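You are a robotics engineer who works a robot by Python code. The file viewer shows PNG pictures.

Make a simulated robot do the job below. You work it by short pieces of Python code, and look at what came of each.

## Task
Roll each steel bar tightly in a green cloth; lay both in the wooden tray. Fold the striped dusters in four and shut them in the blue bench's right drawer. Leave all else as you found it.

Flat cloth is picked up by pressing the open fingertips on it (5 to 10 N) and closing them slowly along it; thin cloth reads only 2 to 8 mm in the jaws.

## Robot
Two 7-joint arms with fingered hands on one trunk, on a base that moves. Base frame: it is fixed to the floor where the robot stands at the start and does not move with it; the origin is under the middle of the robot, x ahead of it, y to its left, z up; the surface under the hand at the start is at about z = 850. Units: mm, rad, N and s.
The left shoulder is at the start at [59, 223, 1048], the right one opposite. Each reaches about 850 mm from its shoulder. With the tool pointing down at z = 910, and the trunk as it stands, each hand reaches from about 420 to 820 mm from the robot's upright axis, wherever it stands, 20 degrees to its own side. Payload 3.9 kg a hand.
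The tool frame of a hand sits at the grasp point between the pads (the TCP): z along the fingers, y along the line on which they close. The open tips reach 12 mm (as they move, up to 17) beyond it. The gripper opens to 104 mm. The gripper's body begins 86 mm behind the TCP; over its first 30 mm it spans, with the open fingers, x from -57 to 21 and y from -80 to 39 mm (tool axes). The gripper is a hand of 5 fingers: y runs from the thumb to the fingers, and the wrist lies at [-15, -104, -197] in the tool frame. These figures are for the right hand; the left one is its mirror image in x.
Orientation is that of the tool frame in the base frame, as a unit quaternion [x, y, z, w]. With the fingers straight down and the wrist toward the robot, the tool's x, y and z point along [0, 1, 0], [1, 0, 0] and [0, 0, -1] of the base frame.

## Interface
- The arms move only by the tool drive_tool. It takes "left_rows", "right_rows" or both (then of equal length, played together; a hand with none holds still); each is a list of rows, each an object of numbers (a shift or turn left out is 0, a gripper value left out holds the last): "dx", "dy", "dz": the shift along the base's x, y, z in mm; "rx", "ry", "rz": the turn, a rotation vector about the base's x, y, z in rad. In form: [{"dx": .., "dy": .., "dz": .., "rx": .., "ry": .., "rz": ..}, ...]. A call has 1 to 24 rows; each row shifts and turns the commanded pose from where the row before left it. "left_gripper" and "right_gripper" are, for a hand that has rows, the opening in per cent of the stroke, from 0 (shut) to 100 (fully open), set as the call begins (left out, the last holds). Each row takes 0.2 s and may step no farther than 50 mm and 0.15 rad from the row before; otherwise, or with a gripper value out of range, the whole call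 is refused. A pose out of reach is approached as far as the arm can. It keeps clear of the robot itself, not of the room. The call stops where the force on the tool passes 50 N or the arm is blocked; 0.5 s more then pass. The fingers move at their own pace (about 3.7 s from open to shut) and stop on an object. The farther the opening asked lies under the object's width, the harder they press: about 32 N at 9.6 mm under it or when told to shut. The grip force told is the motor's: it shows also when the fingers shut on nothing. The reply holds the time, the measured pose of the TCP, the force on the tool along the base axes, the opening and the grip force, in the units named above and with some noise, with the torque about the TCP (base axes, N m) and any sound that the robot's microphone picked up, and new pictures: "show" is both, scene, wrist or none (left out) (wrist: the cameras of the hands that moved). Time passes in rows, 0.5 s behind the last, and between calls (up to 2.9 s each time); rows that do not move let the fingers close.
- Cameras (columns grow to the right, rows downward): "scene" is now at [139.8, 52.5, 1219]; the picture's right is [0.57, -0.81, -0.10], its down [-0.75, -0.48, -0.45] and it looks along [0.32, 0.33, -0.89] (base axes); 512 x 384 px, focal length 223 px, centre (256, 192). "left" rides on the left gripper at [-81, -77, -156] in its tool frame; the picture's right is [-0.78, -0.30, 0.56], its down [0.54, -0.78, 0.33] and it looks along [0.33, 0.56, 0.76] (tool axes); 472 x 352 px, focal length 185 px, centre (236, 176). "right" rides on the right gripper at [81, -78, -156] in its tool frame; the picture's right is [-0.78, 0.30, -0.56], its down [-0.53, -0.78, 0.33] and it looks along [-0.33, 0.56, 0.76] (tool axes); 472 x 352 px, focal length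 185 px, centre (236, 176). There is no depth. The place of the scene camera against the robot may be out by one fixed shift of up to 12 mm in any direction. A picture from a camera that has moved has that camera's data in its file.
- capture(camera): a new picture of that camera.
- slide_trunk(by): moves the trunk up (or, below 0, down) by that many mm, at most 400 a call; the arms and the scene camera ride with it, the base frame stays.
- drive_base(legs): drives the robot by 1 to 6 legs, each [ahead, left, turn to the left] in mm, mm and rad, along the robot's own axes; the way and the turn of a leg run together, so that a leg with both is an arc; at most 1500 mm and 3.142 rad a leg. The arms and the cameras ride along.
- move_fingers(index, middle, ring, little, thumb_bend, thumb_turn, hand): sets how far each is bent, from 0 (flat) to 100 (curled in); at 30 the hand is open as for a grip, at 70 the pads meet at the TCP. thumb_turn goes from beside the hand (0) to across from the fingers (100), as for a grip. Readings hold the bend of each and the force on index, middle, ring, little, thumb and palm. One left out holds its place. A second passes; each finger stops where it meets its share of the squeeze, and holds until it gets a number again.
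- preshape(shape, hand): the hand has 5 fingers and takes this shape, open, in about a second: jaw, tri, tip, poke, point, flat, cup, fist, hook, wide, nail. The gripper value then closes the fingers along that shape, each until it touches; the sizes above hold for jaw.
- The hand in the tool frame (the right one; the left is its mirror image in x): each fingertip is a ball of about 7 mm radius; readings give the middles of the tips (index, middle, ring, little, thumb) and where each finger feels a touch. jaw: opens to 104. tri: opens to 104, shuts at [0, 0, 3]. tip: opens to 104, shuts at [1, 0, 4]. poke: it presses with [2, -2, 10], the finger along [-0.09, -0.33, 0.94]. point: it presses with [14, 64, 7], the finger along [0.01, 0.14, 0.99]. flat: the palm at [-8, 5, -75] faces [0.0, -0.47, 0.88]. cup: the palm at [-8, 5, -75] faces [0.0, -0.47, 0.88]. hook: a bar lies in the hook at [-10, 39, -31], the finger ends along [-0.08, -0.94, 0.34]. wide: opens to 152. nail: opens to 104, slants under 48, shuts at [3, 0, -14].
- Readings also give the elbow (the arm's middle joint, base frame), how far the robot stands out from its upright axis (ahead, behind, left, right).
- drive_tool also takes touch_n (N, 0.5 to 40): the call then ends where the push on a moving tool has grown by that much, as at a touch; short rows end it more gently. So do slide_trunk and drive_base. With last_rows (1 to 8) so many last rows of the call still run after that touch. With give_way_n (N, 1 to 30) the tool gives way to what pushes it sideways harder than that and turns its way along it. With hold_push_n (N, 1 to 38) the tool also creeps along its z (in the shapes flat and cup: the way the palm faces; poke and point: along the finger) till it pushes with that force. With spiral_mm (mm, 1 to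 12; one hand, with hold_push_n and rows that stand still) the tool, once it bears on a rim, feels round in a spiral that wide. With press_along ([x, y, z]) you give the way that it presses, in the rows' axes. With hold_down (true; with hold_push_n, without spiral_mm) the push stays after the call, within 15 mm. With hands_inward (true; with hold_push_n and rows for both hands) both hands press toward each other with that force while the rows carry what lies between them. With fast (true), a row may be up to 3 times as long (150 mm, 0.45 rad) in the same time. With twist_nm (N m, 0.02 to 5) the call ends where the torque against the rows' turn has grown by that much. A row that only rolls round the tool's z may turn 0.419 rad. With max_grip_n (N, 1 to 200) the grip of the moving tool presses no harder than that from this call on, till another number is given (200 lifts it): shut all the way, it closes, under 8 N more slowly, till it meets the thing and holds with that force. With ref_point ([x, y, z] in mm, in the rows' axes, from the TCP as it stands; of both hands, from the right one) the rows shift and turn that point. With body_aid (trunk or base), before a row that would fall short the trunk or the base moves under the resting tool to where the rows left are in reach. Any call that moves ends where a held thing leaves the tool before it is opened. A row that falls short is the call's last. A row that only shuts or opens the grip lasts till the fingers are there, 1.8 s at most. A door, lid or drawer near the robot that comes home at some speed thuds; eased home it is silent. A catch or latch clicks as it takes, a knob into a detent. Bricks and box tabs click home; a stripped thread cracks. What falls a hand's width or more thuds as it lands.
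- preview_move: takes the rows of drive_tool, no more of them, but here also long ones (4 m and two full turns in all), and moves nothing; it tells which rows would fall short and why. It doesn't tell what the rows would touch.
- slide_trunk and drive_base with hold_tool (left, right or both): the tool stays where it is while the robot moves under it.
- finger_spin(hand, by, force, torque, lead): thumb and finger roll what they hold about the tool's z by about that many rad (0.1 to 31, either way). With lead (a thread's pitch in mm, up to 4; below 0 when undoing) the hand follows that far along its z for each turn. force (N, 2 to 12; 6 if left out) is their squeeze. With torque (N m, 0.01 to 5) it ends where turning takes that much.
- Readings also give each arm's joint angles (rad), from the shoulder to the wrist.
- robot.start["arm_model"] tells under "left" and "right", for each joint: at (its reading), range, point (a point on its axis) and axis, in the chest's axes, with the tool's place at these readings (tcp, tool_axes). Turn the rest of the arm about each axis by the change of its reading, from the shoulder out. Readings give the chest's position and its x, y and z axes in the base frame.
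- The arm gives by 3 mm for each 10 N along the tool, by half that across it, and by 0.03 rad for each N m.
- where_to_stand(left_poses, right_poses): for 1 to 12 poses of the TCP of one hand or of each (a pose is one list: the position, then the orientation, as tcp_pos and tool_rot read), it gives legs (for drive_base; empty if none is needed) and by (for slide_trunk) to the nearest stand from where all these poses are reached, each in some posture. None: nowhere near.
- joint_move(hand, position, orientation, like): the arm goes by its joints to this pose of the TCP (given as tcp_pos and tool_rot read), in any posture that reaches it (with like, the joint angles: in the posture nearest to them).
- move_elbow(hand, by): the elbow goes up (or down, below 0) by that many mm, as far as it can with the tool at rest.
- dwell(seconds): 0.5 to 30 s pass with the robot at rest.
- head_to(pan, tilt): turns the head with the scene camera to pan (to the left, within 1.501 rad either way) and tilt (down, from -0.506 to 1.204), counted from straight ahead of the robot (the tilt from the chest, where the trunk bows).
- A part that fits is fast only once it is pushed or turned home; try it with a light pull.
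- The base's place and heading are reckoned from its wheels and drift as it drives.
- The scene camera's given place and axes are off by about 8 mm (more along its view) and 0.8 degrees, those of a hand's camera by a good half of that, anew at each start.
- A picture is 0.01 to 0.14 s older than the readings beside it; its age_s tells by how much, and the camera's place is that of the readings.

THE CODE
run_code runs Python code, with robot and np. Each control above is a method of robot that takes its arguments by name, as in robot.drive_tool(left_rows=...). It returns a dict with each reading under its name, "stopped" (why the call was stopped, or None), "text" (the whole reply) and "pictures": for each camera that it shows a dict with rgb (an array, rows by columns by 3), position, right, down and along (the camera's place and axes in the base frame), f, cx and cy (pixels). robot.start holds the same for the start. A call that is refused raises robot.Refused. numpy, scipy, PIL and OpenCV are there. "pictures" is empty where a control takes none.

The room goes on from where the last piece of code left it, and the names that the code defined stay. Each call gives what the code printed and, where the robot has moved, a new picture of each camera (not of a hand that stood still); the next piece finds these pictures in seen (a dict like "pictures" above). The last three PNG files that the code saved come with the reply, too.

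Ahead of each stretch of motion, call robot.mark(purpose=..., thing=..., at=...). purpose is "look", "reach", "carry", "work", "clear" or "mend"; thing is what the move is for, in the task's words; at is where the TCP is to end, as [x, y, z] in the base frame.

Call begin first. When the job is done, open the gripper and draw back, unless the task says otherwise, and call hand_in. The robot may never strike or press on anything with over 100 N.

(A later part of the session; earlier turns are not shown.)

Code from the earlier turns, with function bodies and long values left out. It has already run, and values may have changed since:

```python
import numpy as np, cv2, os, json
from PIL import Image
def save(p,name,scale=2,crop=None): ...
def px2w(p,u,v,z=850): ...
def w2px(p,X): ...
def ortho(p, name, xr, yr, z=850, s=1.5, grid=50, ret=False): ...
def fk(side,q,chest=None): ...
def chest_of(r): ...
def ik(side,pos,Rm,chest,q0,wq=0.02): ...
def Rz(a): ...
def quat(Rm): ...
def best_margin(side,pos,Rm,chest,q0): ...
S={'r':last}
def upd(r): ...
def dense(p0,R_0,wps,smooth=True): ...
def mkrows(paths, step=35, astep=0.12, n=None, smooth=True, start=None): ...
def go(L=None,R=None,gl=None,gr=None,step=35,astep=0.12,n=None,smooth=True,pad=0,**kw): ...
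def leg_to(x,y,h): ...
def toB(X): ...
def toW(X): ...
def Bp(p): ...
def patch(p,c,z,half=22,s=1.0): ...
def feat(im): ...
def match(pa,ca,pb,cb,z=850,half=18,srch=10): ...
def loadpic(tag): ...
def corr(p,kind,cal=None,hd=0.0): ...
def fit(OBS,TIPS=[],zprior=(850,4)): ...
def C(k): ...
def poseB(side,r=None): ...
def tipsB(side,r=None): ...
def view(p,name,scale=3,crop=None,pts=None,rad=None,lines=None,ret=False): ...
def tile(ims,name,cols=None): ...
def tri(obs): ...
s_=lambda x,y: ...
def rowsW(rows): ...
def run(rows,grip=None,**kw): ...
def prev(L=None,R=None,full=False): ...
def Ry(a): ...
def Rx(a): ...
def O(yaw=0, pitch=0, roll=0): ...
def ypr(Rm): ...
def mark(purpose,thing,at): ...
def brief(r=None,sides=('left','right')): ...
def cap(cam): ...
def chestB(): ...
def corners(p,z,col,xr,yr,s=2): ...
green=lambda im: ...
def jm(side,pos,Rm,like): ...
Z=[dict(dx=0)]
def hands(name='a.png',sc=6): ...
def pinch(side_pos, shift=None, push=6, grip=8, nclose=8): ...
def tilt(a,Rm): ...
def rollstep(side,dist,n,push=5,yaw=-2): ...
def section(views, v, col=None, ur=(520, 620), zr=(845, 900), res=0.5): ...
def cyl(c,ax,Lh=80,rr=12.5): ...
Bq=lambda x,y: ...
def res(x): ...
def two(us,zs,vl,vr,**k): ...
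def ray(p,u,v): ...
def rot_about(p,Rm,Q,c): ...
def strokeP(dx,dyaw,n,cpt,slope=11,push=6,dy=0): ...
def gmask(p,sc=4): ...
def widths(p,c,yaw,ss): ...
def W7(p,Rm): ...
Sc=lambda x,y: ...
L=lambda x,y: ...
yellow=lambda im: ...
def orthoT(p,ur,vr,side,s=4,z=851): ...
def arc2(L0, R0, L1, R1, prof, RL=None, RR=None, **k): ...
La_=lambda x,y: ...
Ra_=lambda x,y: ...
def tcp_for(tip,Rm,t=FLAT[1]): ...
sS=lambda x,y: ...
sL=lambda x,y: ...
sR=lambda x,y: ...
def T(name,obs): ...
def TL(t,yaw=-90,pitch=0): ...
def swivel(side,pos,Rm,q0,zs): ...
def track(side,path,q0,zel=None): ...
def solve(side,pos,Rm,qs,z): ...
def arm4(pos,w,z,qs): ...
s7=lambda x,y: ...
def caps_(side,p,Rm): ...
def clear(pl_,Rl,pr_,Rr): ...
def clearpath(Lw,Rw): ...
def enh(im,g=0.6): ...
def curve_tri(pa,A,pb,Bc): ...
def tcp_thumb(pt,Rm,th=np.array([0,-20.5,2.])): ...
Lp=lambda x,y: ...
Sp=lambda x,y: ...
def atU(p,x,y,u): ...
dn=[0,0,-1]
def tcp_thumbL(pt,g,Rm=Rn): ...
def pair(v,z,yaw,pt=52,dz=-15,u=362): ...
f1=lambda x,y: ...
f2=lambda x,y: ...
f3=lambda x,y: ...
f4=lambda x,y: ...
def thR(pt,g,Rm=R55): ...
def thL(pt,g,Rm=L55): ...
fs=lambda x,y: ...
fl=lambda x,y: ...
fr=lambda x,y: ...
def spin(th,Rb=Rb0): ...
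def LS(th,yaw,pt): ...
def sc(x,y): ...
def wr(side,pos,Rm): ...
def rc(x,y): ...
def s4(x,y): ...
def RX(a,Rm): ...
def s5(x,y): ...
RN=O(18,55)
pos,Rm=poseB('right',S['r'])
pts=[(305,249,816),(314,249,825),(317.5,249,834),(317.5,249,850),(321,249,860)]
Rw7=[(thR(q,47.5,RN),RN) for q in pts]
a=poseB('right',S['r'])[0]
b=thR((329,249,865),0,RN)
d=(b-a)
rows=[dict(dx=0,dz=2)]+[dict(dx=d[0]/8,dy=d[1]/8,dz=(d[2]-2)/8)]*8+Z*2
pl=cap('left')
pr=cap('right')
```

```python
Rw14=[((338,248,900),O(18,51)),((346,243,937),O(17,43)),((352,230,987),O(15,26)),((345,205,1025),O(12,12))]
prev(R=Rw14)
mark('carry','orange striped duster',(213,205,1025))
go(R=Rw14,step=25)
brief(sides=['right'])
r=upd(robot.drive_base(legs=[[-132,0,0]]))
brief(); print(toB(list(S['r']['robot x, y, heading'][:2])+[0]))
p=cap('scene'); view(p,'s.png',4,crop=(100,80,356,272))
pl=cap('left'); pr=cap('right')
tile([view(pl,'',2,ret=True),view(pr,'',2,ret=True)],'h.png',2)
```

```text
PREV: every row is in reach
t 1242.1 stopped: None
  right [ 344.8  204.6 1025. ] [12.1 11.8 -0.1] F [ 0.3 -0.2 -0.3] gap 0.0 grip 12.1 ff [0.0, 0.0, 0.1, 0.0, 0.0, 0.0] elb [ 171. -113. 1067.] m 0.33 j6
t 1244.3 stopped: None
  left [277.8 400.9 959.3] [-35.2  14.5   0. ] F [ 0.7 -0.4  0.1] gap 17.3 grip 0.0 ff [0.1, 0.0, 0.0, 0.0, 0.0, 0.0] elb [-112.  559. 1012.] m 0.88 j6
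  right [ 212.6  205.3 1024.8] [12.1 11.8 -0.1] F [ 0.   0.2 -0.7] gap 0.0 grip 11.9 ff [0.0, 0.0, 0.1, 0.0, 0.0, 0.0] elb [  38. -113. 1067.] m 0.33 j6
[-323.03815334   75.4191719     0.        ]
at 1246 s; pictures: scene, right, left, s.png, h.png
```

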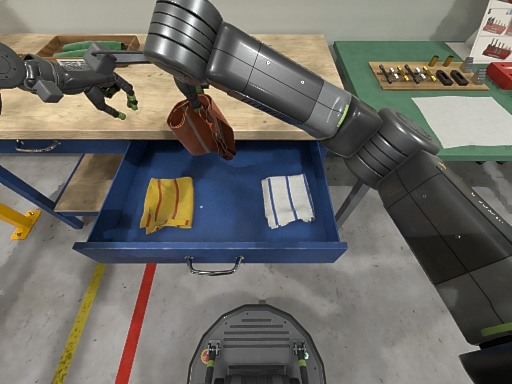

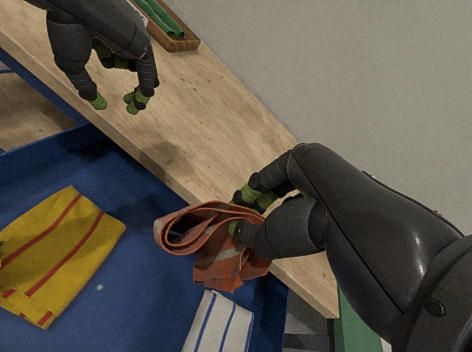

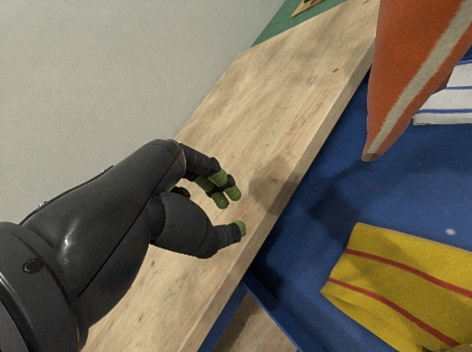

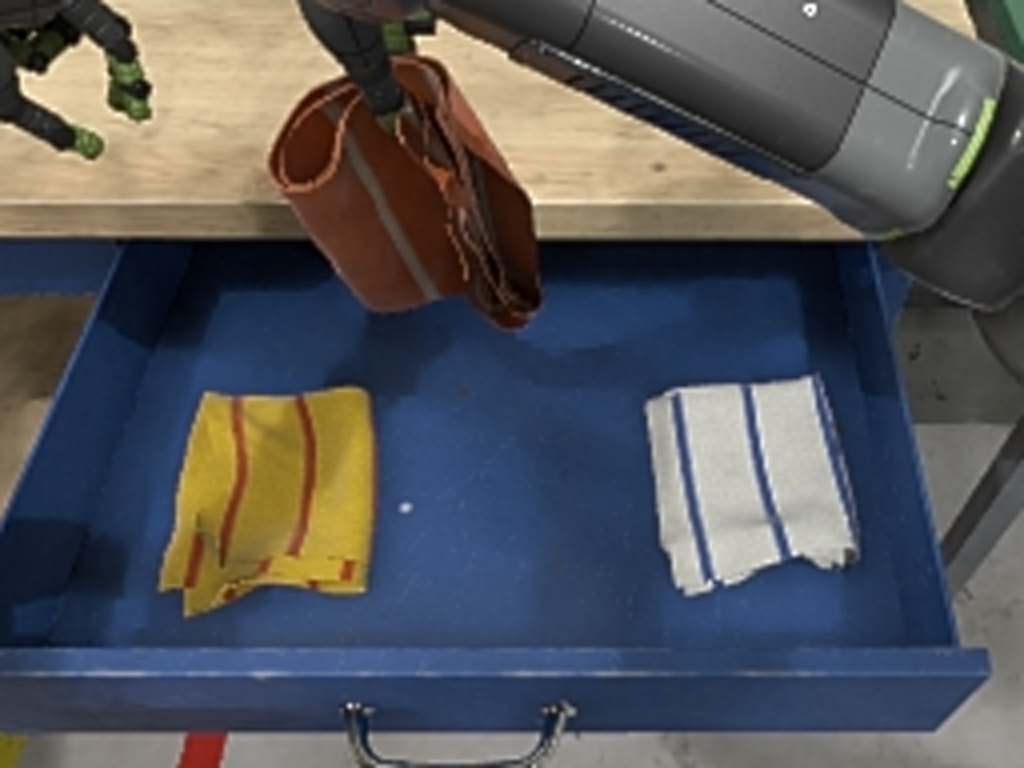

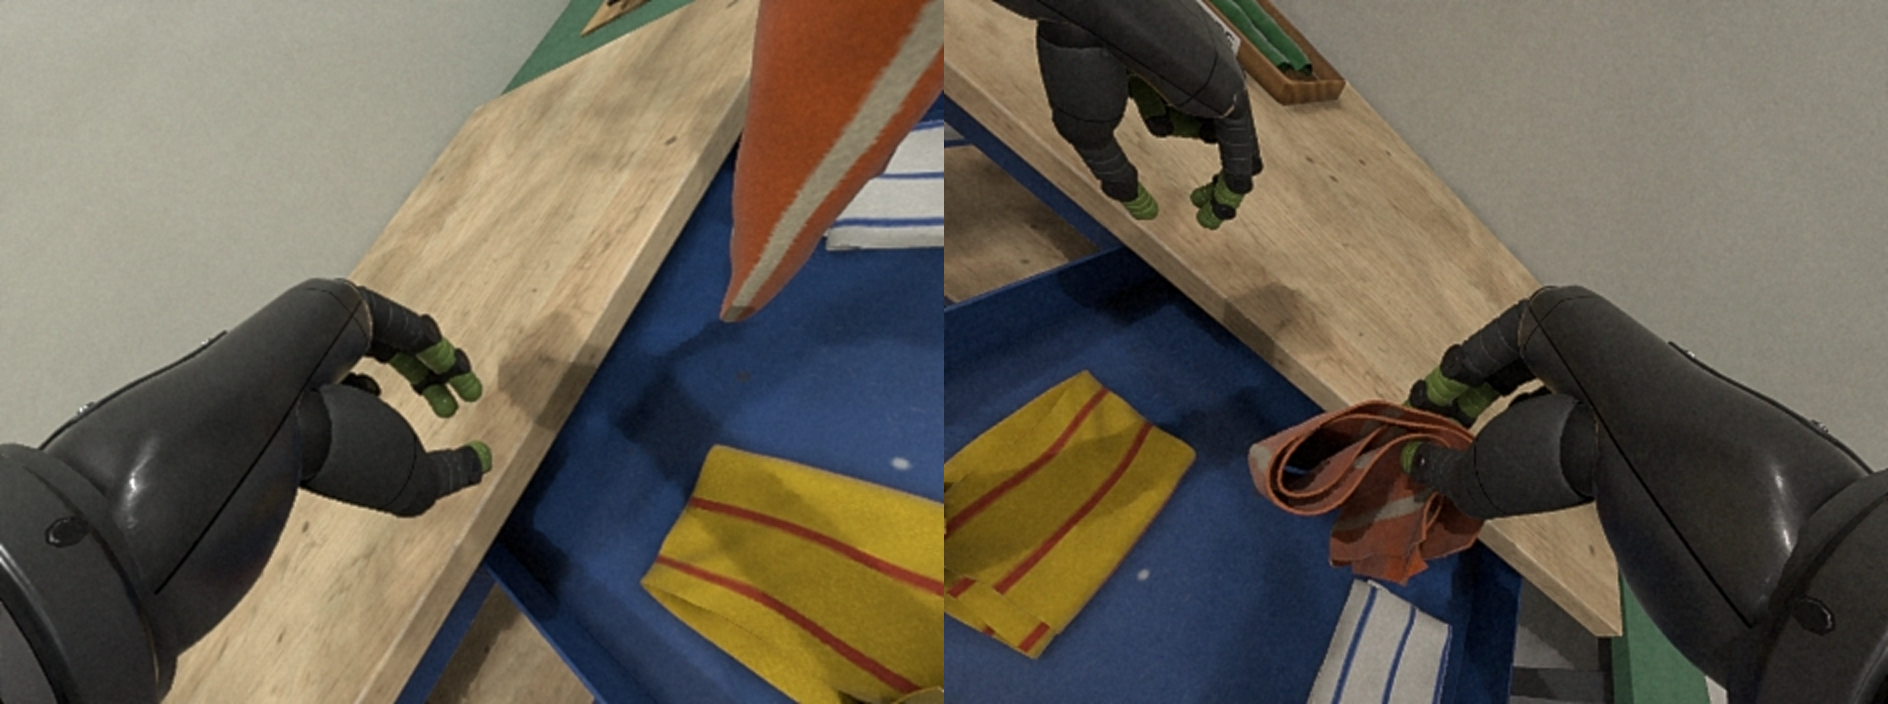

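```python
def s4(x,y): return (100+x/4,80+y/4)
T('LL',[(p,s4(378,312)),(pl,(366,160)),(pr,((1330-944)/2,562/2))])
T('LR',[(p,s4(515,329)),(pr,((1405-944)/2,583/2))])
T('mid',[(p,s4(432,298)),(pr,((1362-944)/2,566/2))])
T('UL',[(p,s4(270,160)),(pr,((1249-944)/2,455/2))])
for nm,xy in [('y far right',(370,388)),('y near right',(366,594)),('b far left',(646,405)),('b near left',(680,596)),('y corner',(200,515))]: print(nm,px2w(p,*s4(*xy),705).round())
view(p,'a.png',10,crop=(160,88,245,168))
```

```text
LL [201.4 223.3 880.8] [[6.8, -2.5], [39.5, -30.4], [-27.0, -32.6]]
LR [172.9 137.6 916.5] [[3.8, -8.2], [-15.1, 9.3]]
mid [159.5 181.4 948. ] [[3.5, -5.9], [-13.5, 6.6]]
UL [ 153.3  257.3 1026.5] [[-2.4, 1.8], [8.8, -0.6]]
y far right [266. 297. 705.]
y near right [ 76. 270. 705.]
b far left [248.  62. 705.]
b near left [ 74.  40. 705.]
y corner [142. 409. 705.]
at 1246 s; pictures: a.png
```

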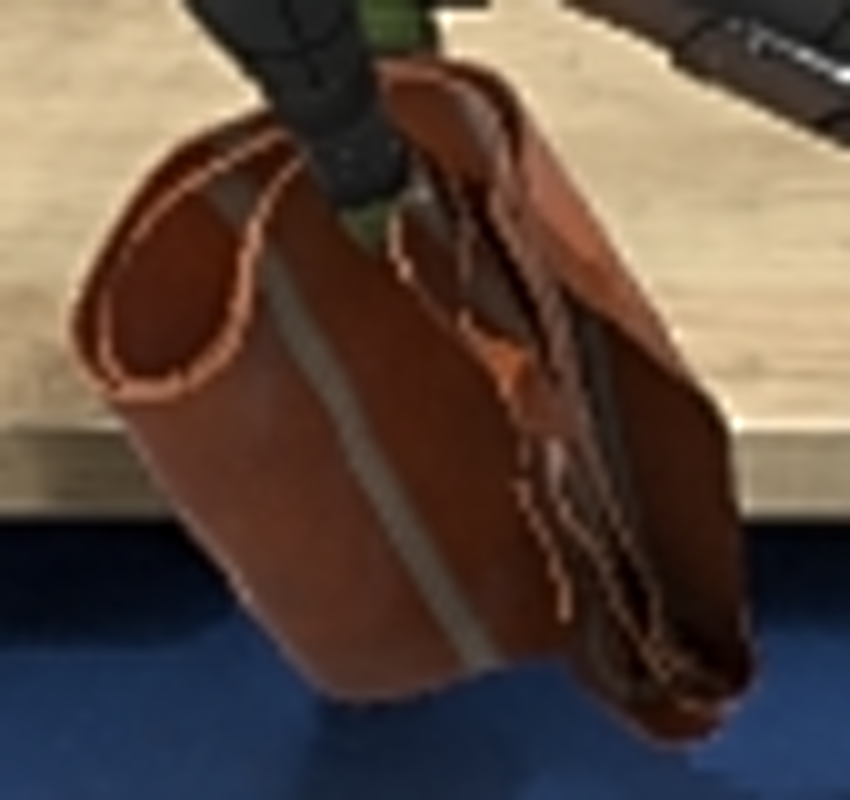

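```python
Rw15=[((235,180,990),O(24,12)),((265,152,935),O(36,15)),((282,140,885),O(42,18))]
prev(R=Rw15)
mark('carry','orange striped duster',Rw15[-1][0])
go(R=Rw15,step=25)
brief(sides=['right'])
p=cap('scene'); view(p,'s.png',6,crop=(150,110,320,250))
pl=cap('left'); pr=cap('right')
tile([view(pl,'',2,ret=True),view(pr,'',2,ret=True)],'h.png',2)
```

```text
PREV: every row is in reach
t 1251.7 stopped: None
  right [281.2 139.1 885.2] [41.9 18.3  0.1] F [-0.1  0.2 -0.1] gap 0.0 grip 12.5 ff [0.0, 0.1, 0.1, 0.1, 0.0, 0.0] elb [   2. -226.  978.] m 0.71 j2
at 1254 s; pictures: scene, right, s.png, h.png
```

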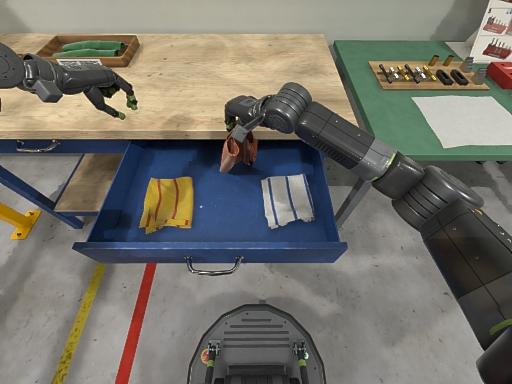

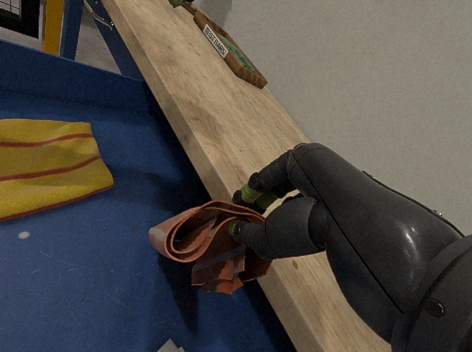

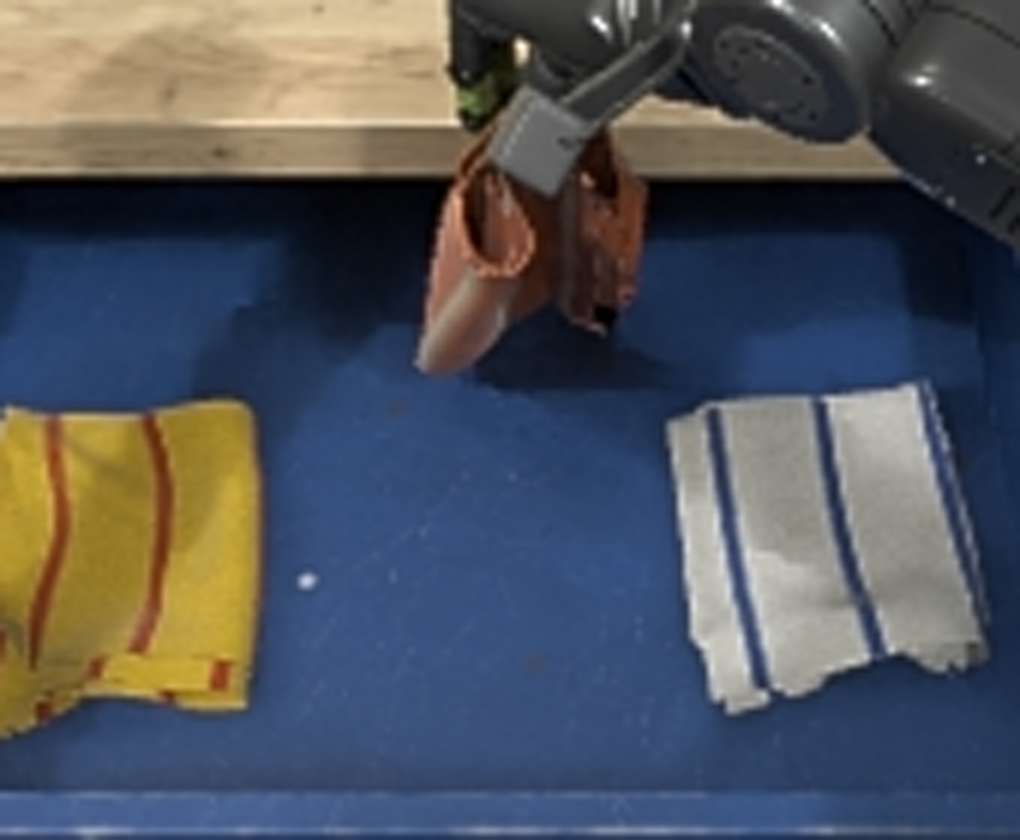

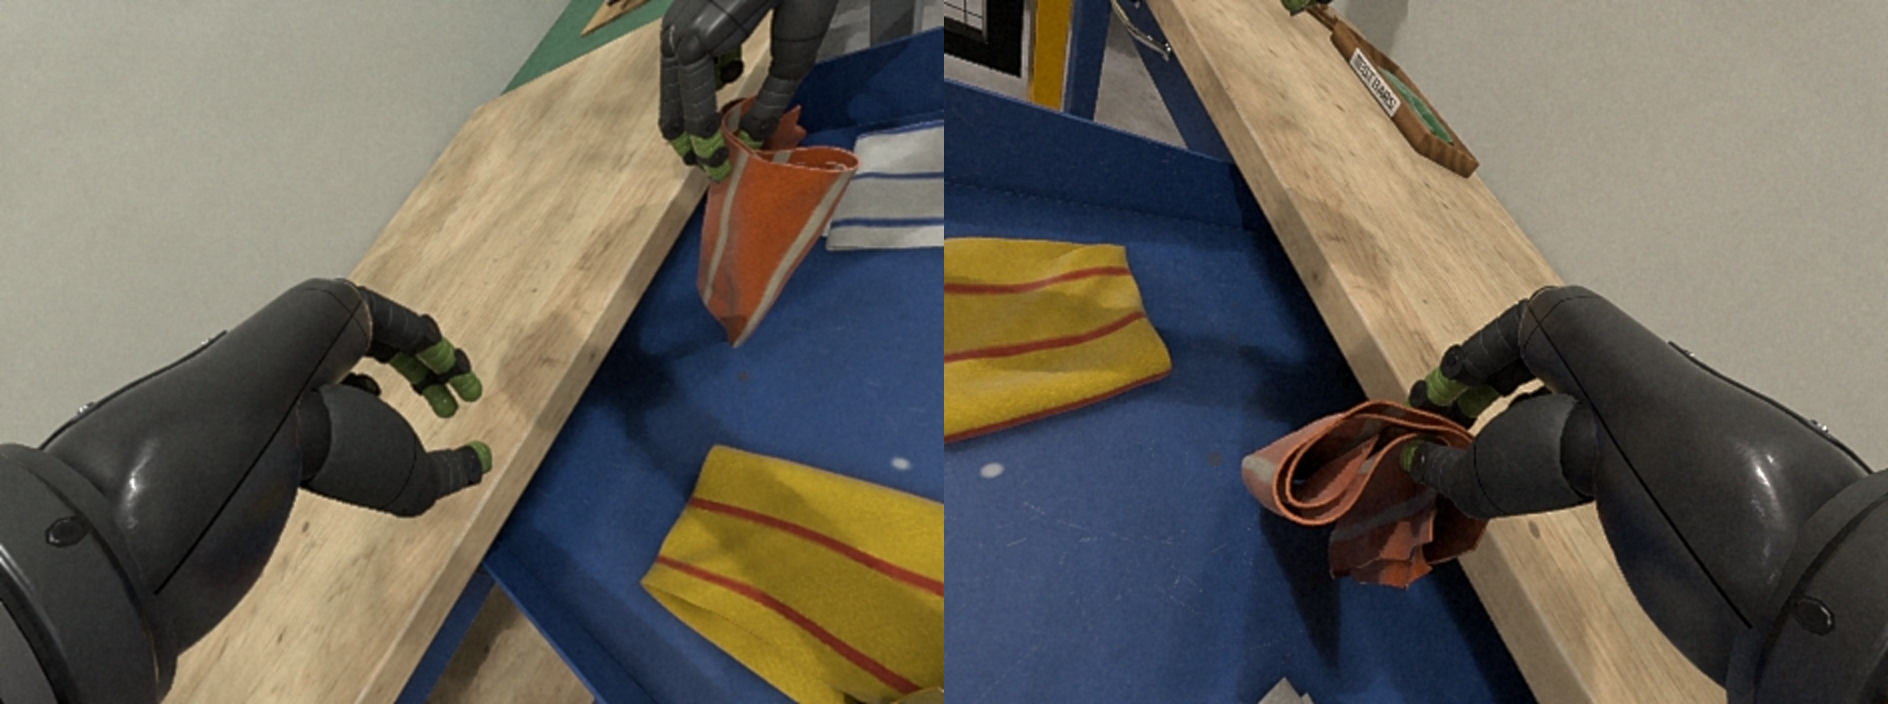

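```python
def s6(x,y): return (150+x/6,110+y/6)
T('LL',[(p,s6(428,373)),(pl,(367,173))])
T('UL',[(p,s6(500,276)),(pl,(429,80))])
T('LR',[(p,s6(602,335)),(pr,((1405-944)/2,588/2))])
Rw16=[((280,140,862),O(35,24)),((250,146,843),O(32,31)),((214,153,812),O(28,34)),((184,159,772),O(24,29)),((165,163,749),O(20,17)),((147,166,732),O(16,9)),((133,168,720),O(14,6))]
prev(R=Rw16)
for pos,Rm in Rw16:
    print(pos,'cam',(pos+Rm@np.array([81,-78,-156])).round(),'wr',wr('right',pos,Rm).round(),'body',(pos+Rm@np.array([21,-80,-86])).round(),(pos+Rm@np.array([21,-80,-116])).round())
```

```text
LL [276.4 197.3 718. ] [[0.1, -0.1], [0.2, 0.2]]
UL [206.5 140.4 872.9] [[0.0, -0.0], [0.1, 0.0]]
LR [231.4  91.  841.3] [[2.0, -8.7], [-28.0, 11.0]]
PREV: every row is in reach
(280, 140, 862) cam [123. 129. 973.] wr [ 145.   27. 1000.] body [179.  95. 908.] [169.  88. 935.]
(250, 146, 843) cam [ 82. 137. 937.] wr [ 96.  32. 958.] body [143. 104. 876.] [130.  96. 901.]
(214, 153, 812) cam [ 42. 153. 898.] wr [ 48.  48. 917.] body [103. 118. 839.] [ 88. 110. 863.]
(184, 159, 772) cam [ 20. 174. 871.] wr [ 20.  69. 894.] body [ 73. 133. 808.] [ 60. 127. 835.]
(165, 163, 749) cam [ 24. 198. 875.] wr [ 23.  95. 907.] body [ 62. 148. 808.] [ 54. 145. 837.]
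(147, 166, 732) cam [ 27. 216. 874.] wr [ 23. 115. 910.] body [ 52. 161. 804.] [ 48. 159. 834.]
(133, 168, 720) cam [ 22. 224. 867.] wr [ 16. 123. 905.] body [ 42. 167. 797.] [ 39. 166. 827.]
at 1254 s; pictures: scene
```

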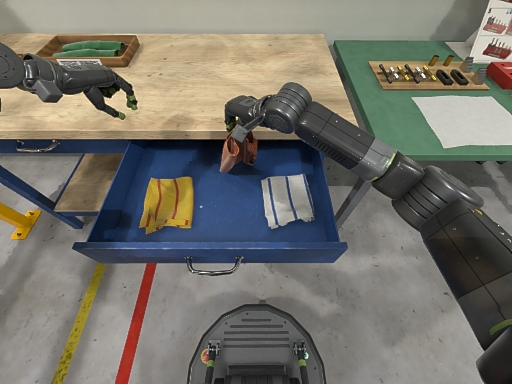

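```python
mark('carry','orange striped duster',Rw16[-1][0])
go(R=Rw16[:3],step=16)
brief(sides=['right'])
p=cap('scene'); view(p,'s.png',6,crop=(150,110,320,250))
pl=cap('left'); pr=cap('right')
tile([view(pl,'',4,crop=(236,40,472,216),ret=True),view(pr,'',4,crop=(80,150,316,326),ret=True)],'h.png',2)
```

```text
t 1255.5 stopped: None
  right [214.4 154.2 811.9] [28.2 33.9 -0.2] F [ 0.3 -0.1  0. ] gap 0.0 grip 12.1 ff [0.0, 0.0, 0.0, 0.0, 0.0, 0.1] elb [ -92. -216.  858.] m 0.67 j2
at 1257 s; pictures: scene, right, s.png, h.png
```

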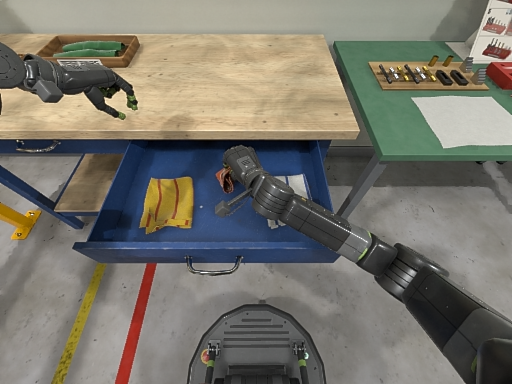

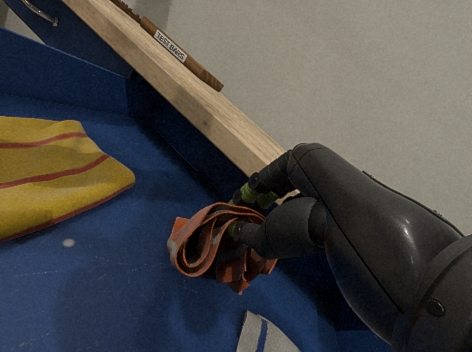

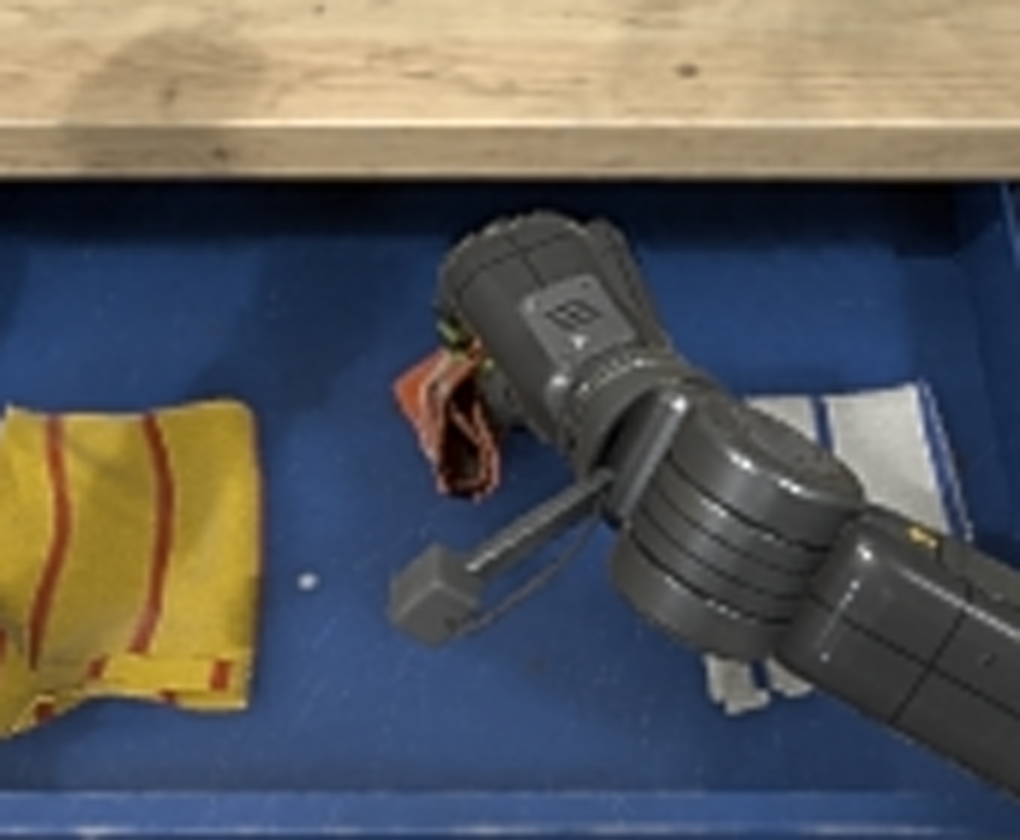

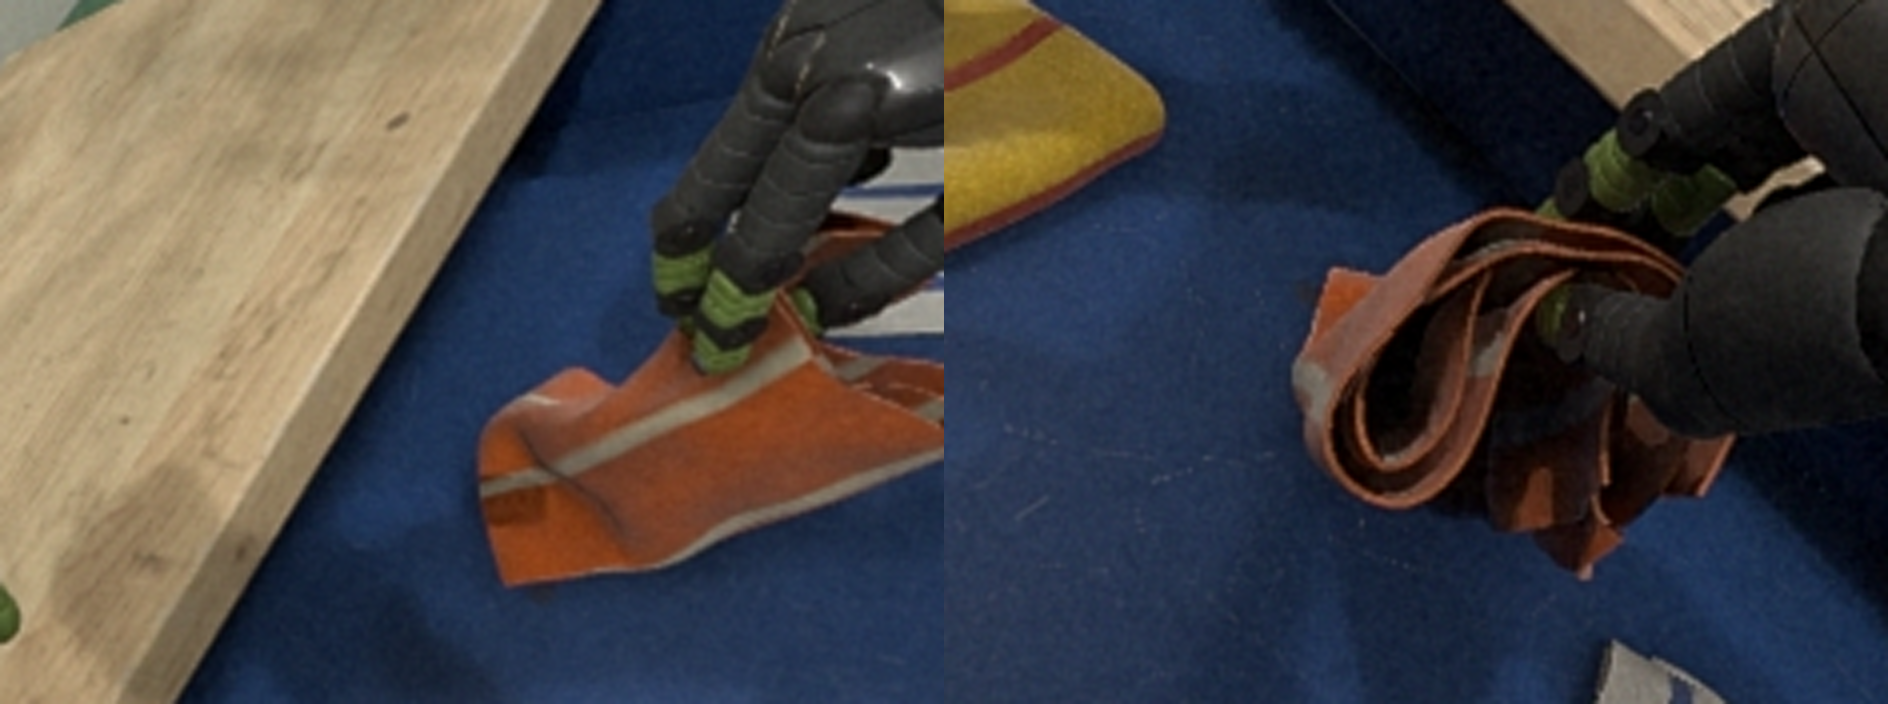

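```python
def rq(x,y): return (80+(x-944)/4,150+y/4)
T('UL',[(p,s6(468,497)),(pr,rq(1395,505))])
T('LL',[(p,s6(393,385)),(pr,rq(1333,268))])
print('far right?',px2w(pl,236+580/4,40+367/4,705).round(),px2w(pl,236+480/4,40+445/4,705).round(),px2w(pl,236+506/4,40+585/4,702).round())
for z in (720,740,760,780,800): print(z,[px2w(pr,*rq(*xy),z).round() for xy in [(1588,577),(1540,525),(1705,492),(1620,535)]])
Image.fromarray(enh(view(pr,'',8,crop=(160,190,300,305),ret=True),0.6)).save('a.png')
view(pl,'b.png',5,crop=(330,50,472,200))
```

```text
UL [129.3 153.5 809.1] [[0.9, 1.0], [0.6, -6.8]]
LL [283.2 220.4 698.4] [[0.2, -0.0], [-0.2, -0.2]]
far right? [297.  84. 705.] [323. 142. 705.] [278. 220. 702.]
720 [array([245.,  82., 720.]), array([245., 104., 720.]), array([328.,  48., 720.]), array([270.,  77., 720.])]
740 [array([222.,  91., 740.]), array([222., 110., 740.]), array([296.,  60., 740.]), array([244.,  86., 740.])]
760 [array([199., 100., 760.]), array([200., 116., 760.]), array([264.,  73., 760.]), array([219.,  95., 760.])]
780 [array([177., 108., 780.]), array([177., 122., 780.]), array([232.,  85., 780.]), array([193., 105., 780.])]
800 [array([154., 117., 800.]), array([154., 129., 800.]), array([200.,  98., 800.]), array([168., 114., 800.])]
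at 1257 s; pictures: a.png, b.png
```

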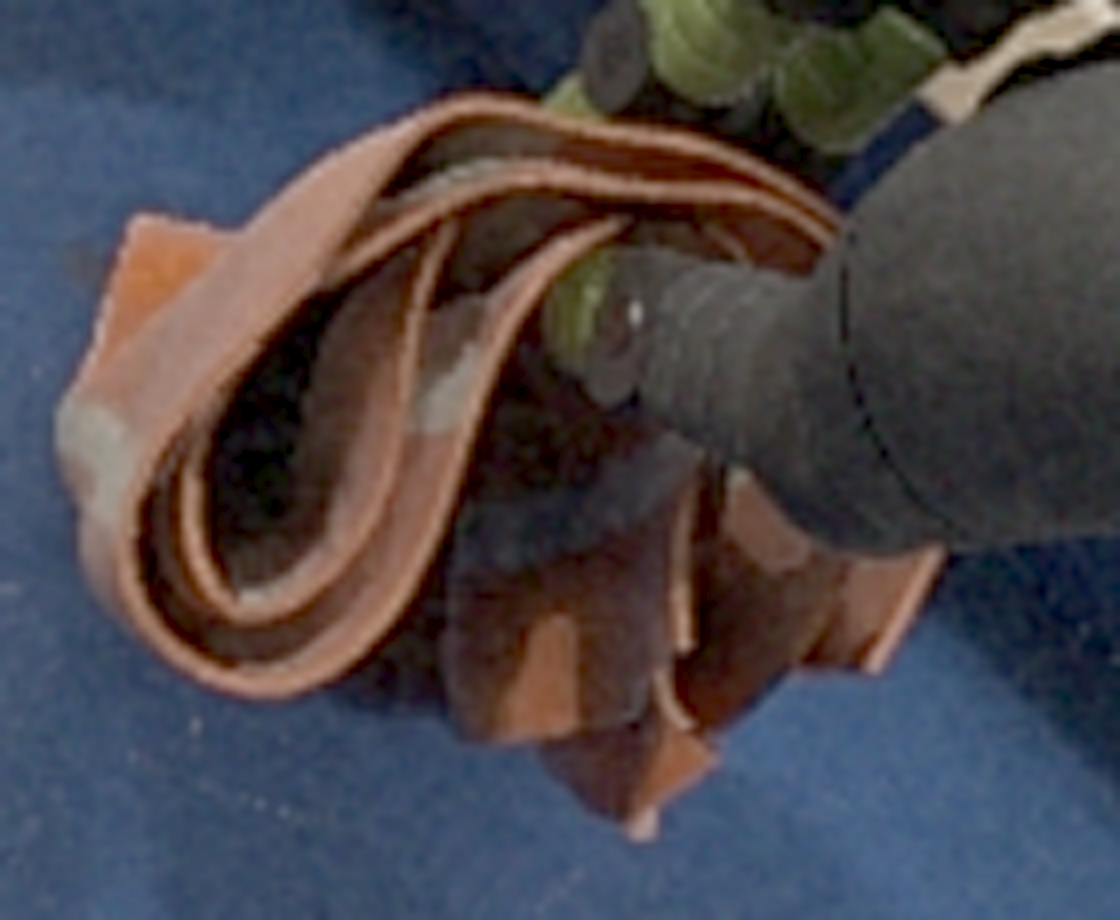

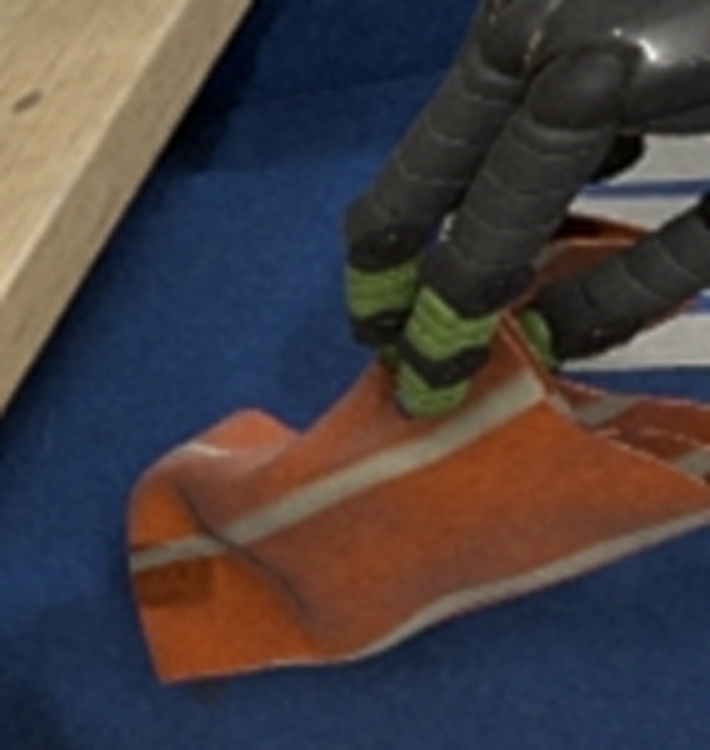

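```python
Rw17=[((200,153,797),O(12,32)),((180,152,770),O(4,26)),((163,152,749),O(2,17))]
prev(R=Rw17)
go(R=Rw17,step=12,astep=0.1)
brief(sides=['right'])
p=cap('scene'); view(p,'s.png',6,crop=(150,110,320,250))
pl=cap('left'); pr=cap('right')
tile([view(pl,'',4,crop=(236,90,472,266),ret=True),enh(view(pr,'',4,crop=(100,150,336,326),ret=True),0.7)],'h.png',2)
```

```text
PREV: every row is in reach
t 1258.8 stopped: None
  right [162.  151.1 749. ] [ 2.1 16.9  0.1] F [ 0.1  0.1 -0.3] gap 0.0 grip 11.7 ff [0.1, 0.0, 0.1, 0.0, 0.0, 0.0] elb [-138. -125.  822.] m 0.39 j2
at 1259 s; pictures: scene, right, s.png, h.png
```

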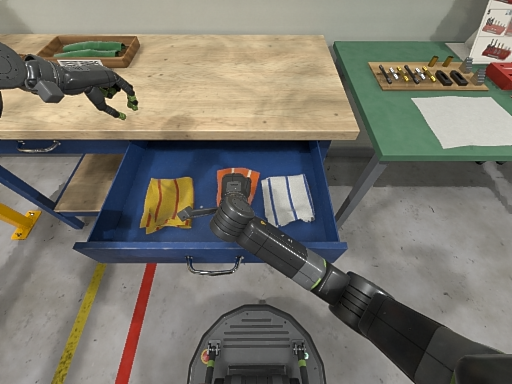

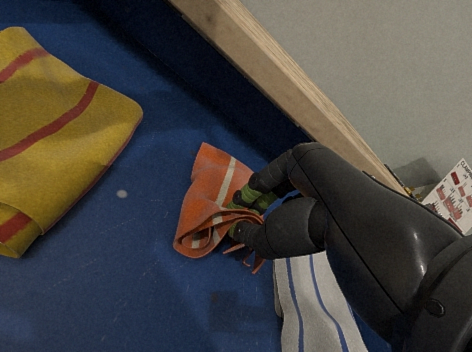

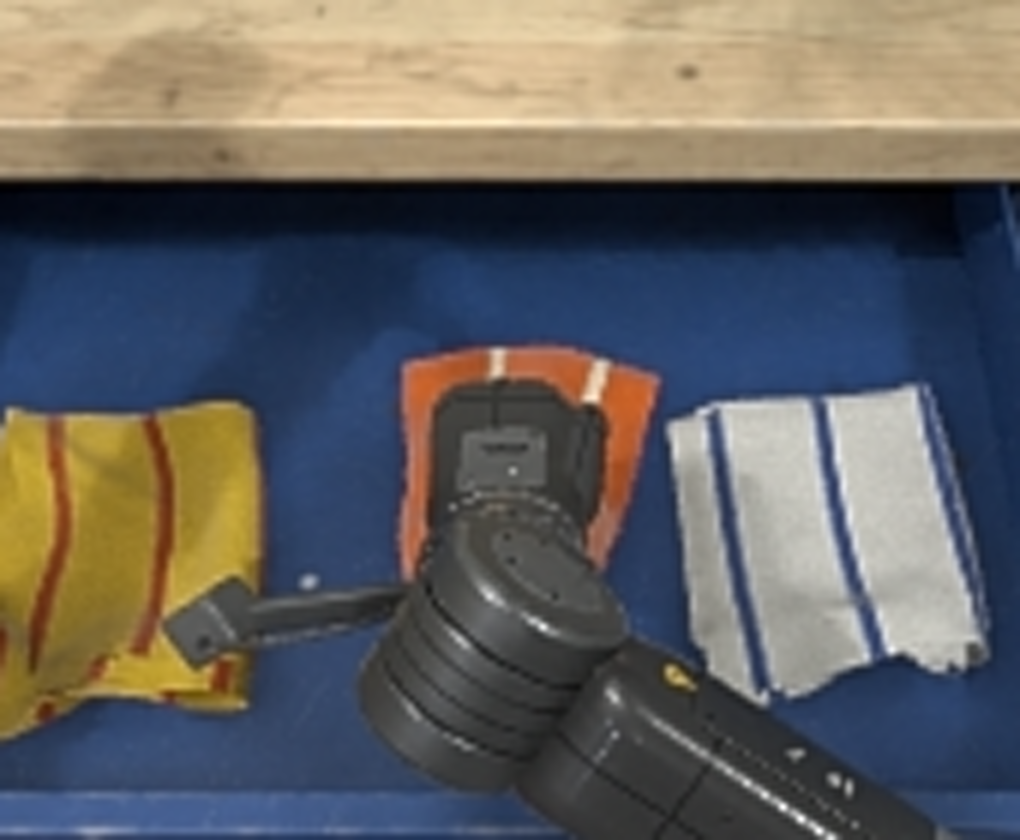

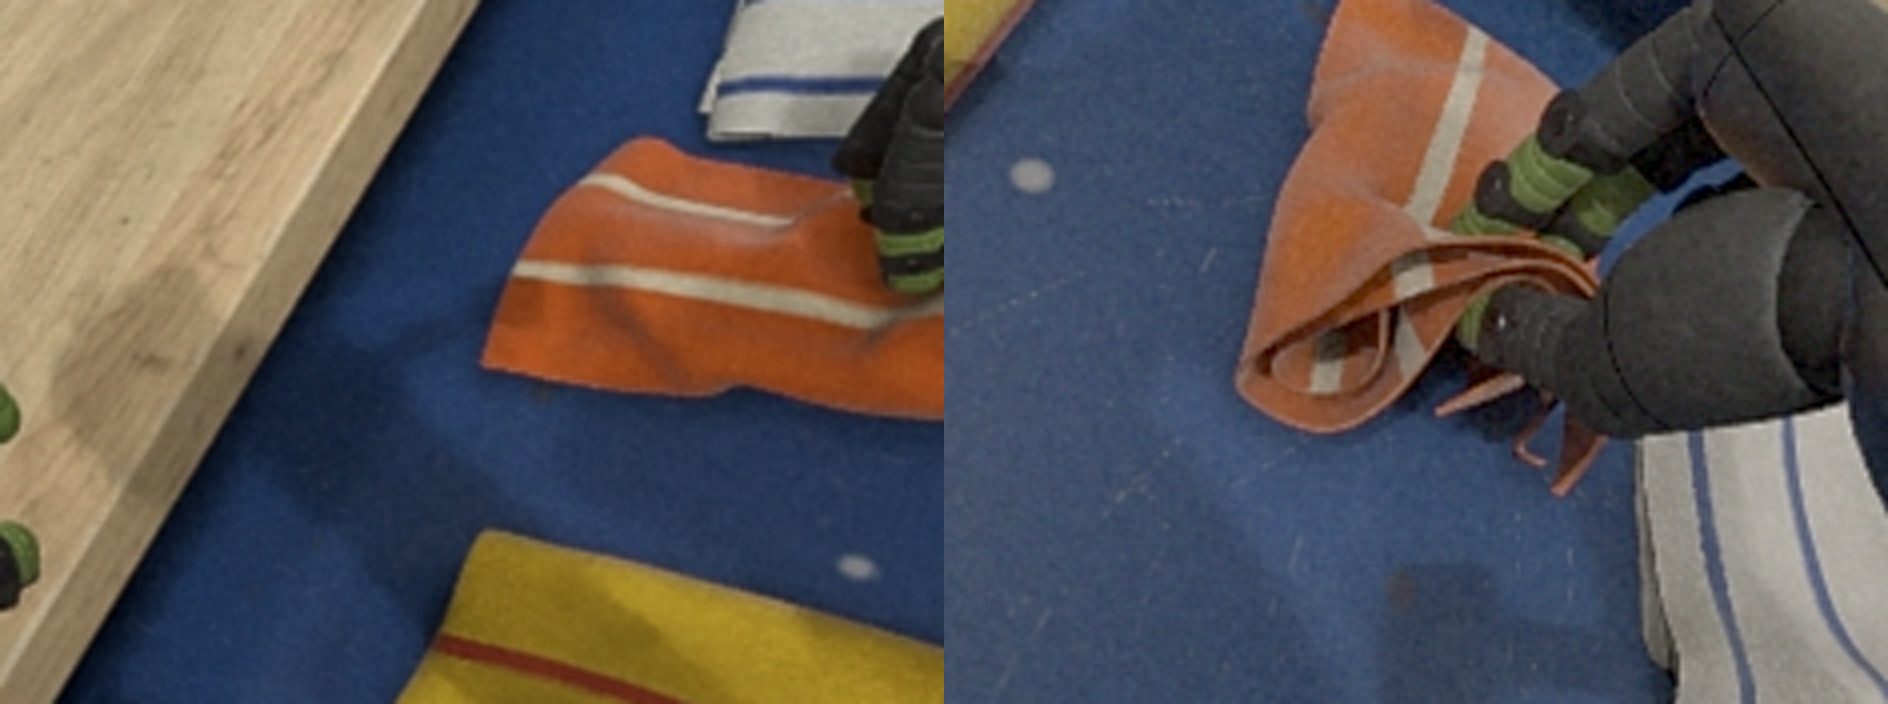

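```python
Rw18=[((153,165,737),O(5,11)),((143,176,727),O(8,7)),((134,180,721),O(9,6))]
prev(R=Rw18)
go(R=Rw18,step=9,astep=0.1)
brief(sides=['right'])
p=cap('scene'); view(p,'s.png',6,crop=(150,110,320,250))
pl=cap('left'); pr=cap('right')
tile([view(pl,'',4,crop=(236,90,472,266),ret=True),enh(view(pr,'',4,crop=(100,150,336,326),ret=True),0.7)],'h.png',2)
```

```text
PREV: every row is in reach
t 1260.7 stopped: None
  right [134.6 180.3 721.5] [8.6 6.  0.1] F [ 0.1 -0.2  0.3] gap 0.0 grip 12.2 ff [0.1, 0.1, 0.0, 0.0, 0.0, 0.0] elb [-110. -124.  837.] m 0.39 j2
at 1261 s; pictures: scene, right, s.png, h.png
```

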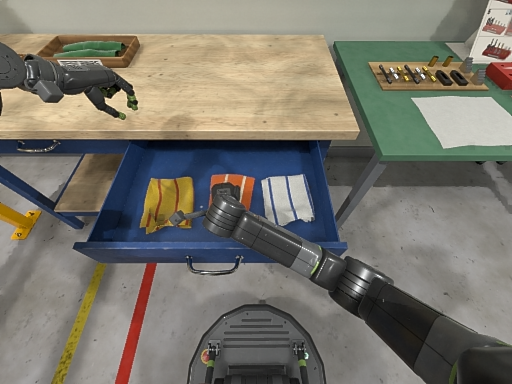

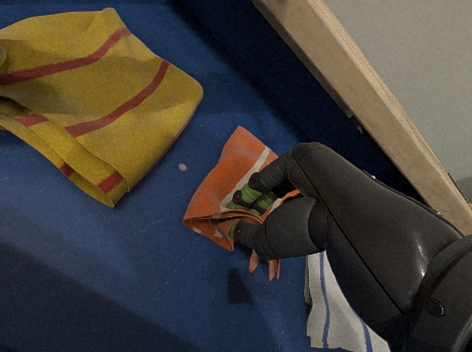

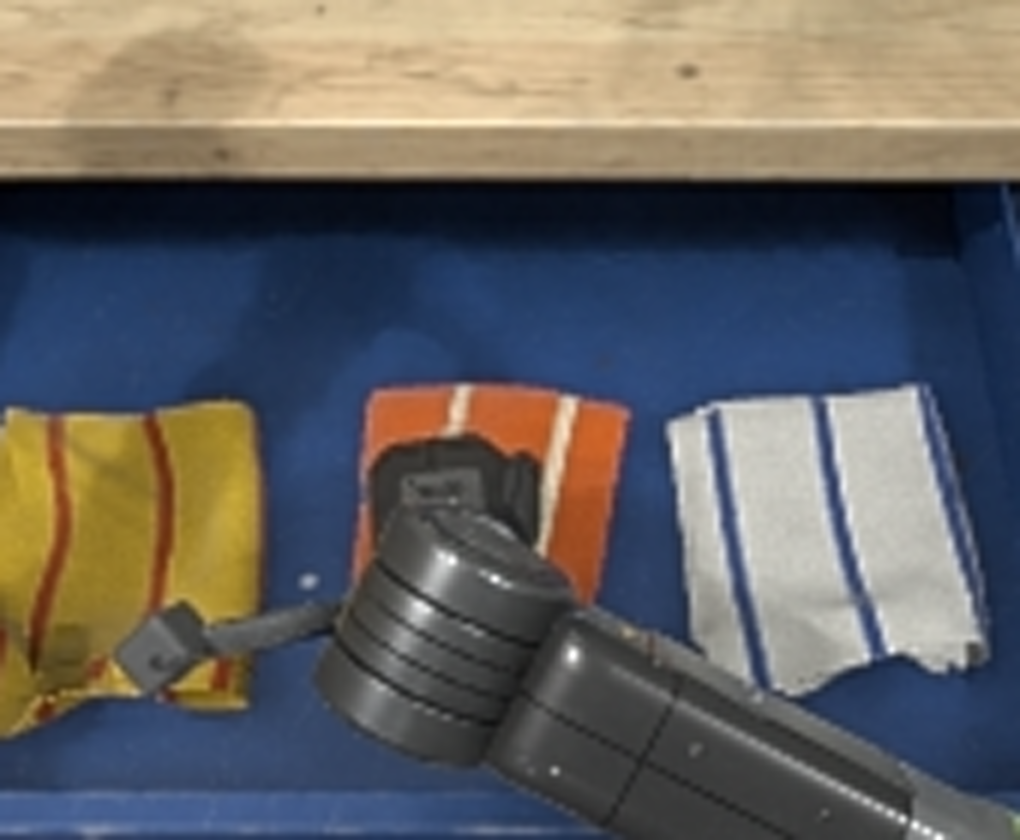

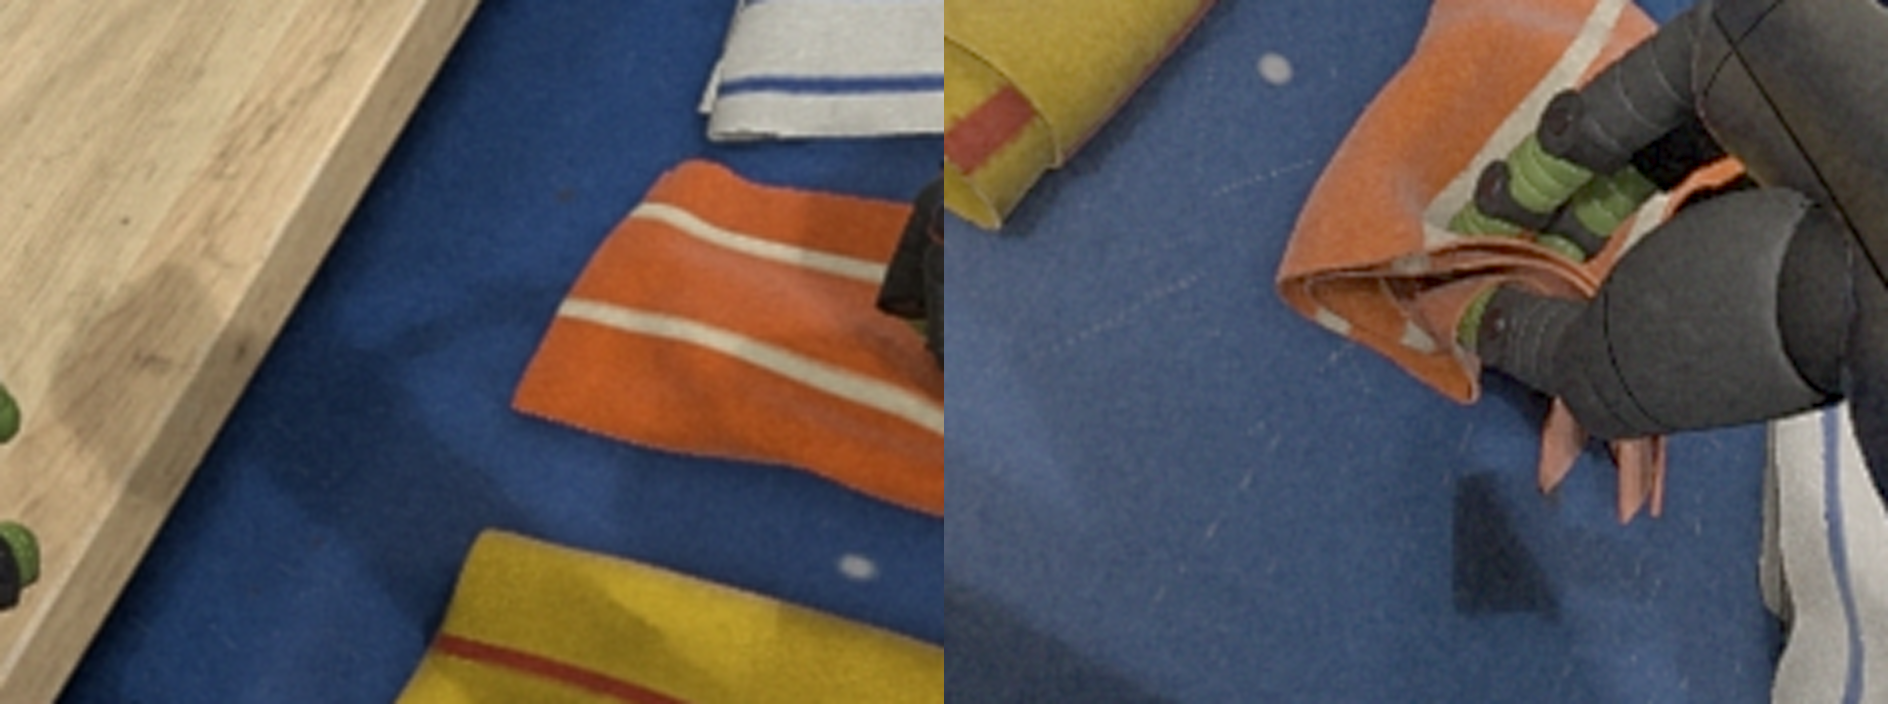

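```python
def rq(x,y): return (100+(x-944)/4,150+y/4)
for nm,xy in [('left extreme',(1280,285)),('stripe',(1330,322)),('tuck',(1470,402)),('c1',(1548,492)),('c2',(1626,522)),('c3',(1658,516))]:
    print(nm,[px2w(pr,*rq(*xy),z).round() for z in (703,715,727)])
Image.fromarray(enh(view(pr,'',9,crop=(175,185,300,295),ret=True),0.7)).save('a.png')
view(pl,'b.png',5,crop=(350,110,472,260))
print(tipsB('right').round())
```

```text
left extreme [array([103., 220., 703.]), array([ 98., 222., 715.]), array([ 93., 224., 727.])]
stripe [array([103., 205., 703.]), array([ 98., 208., 715.]), array([ 92., 212., 727.])]
tuck [array([108., 163., 703.]), array([102., 170., 715.]), array([ 96., 176., 727.])]
c1 [array([101., 133., 703.]), array([ 96., 142., 715.]), array([ 91., 150., 727.])]
c2 [array([107., 107., 703.]), array([101., 117., 715.]), array([ 96., 128., 727.])]
c3 [array([114.,  96., 703.]), array([108., 107., 715.]), array([101., 119., 727.])]
[[138. 190. 719.]
 [140. 169. 717.]
 [127. 154. 786.]
 [127. 143. 790.]
 [123. 178. 716.]]
at 1261 s; pictures: a.png, b.png
```

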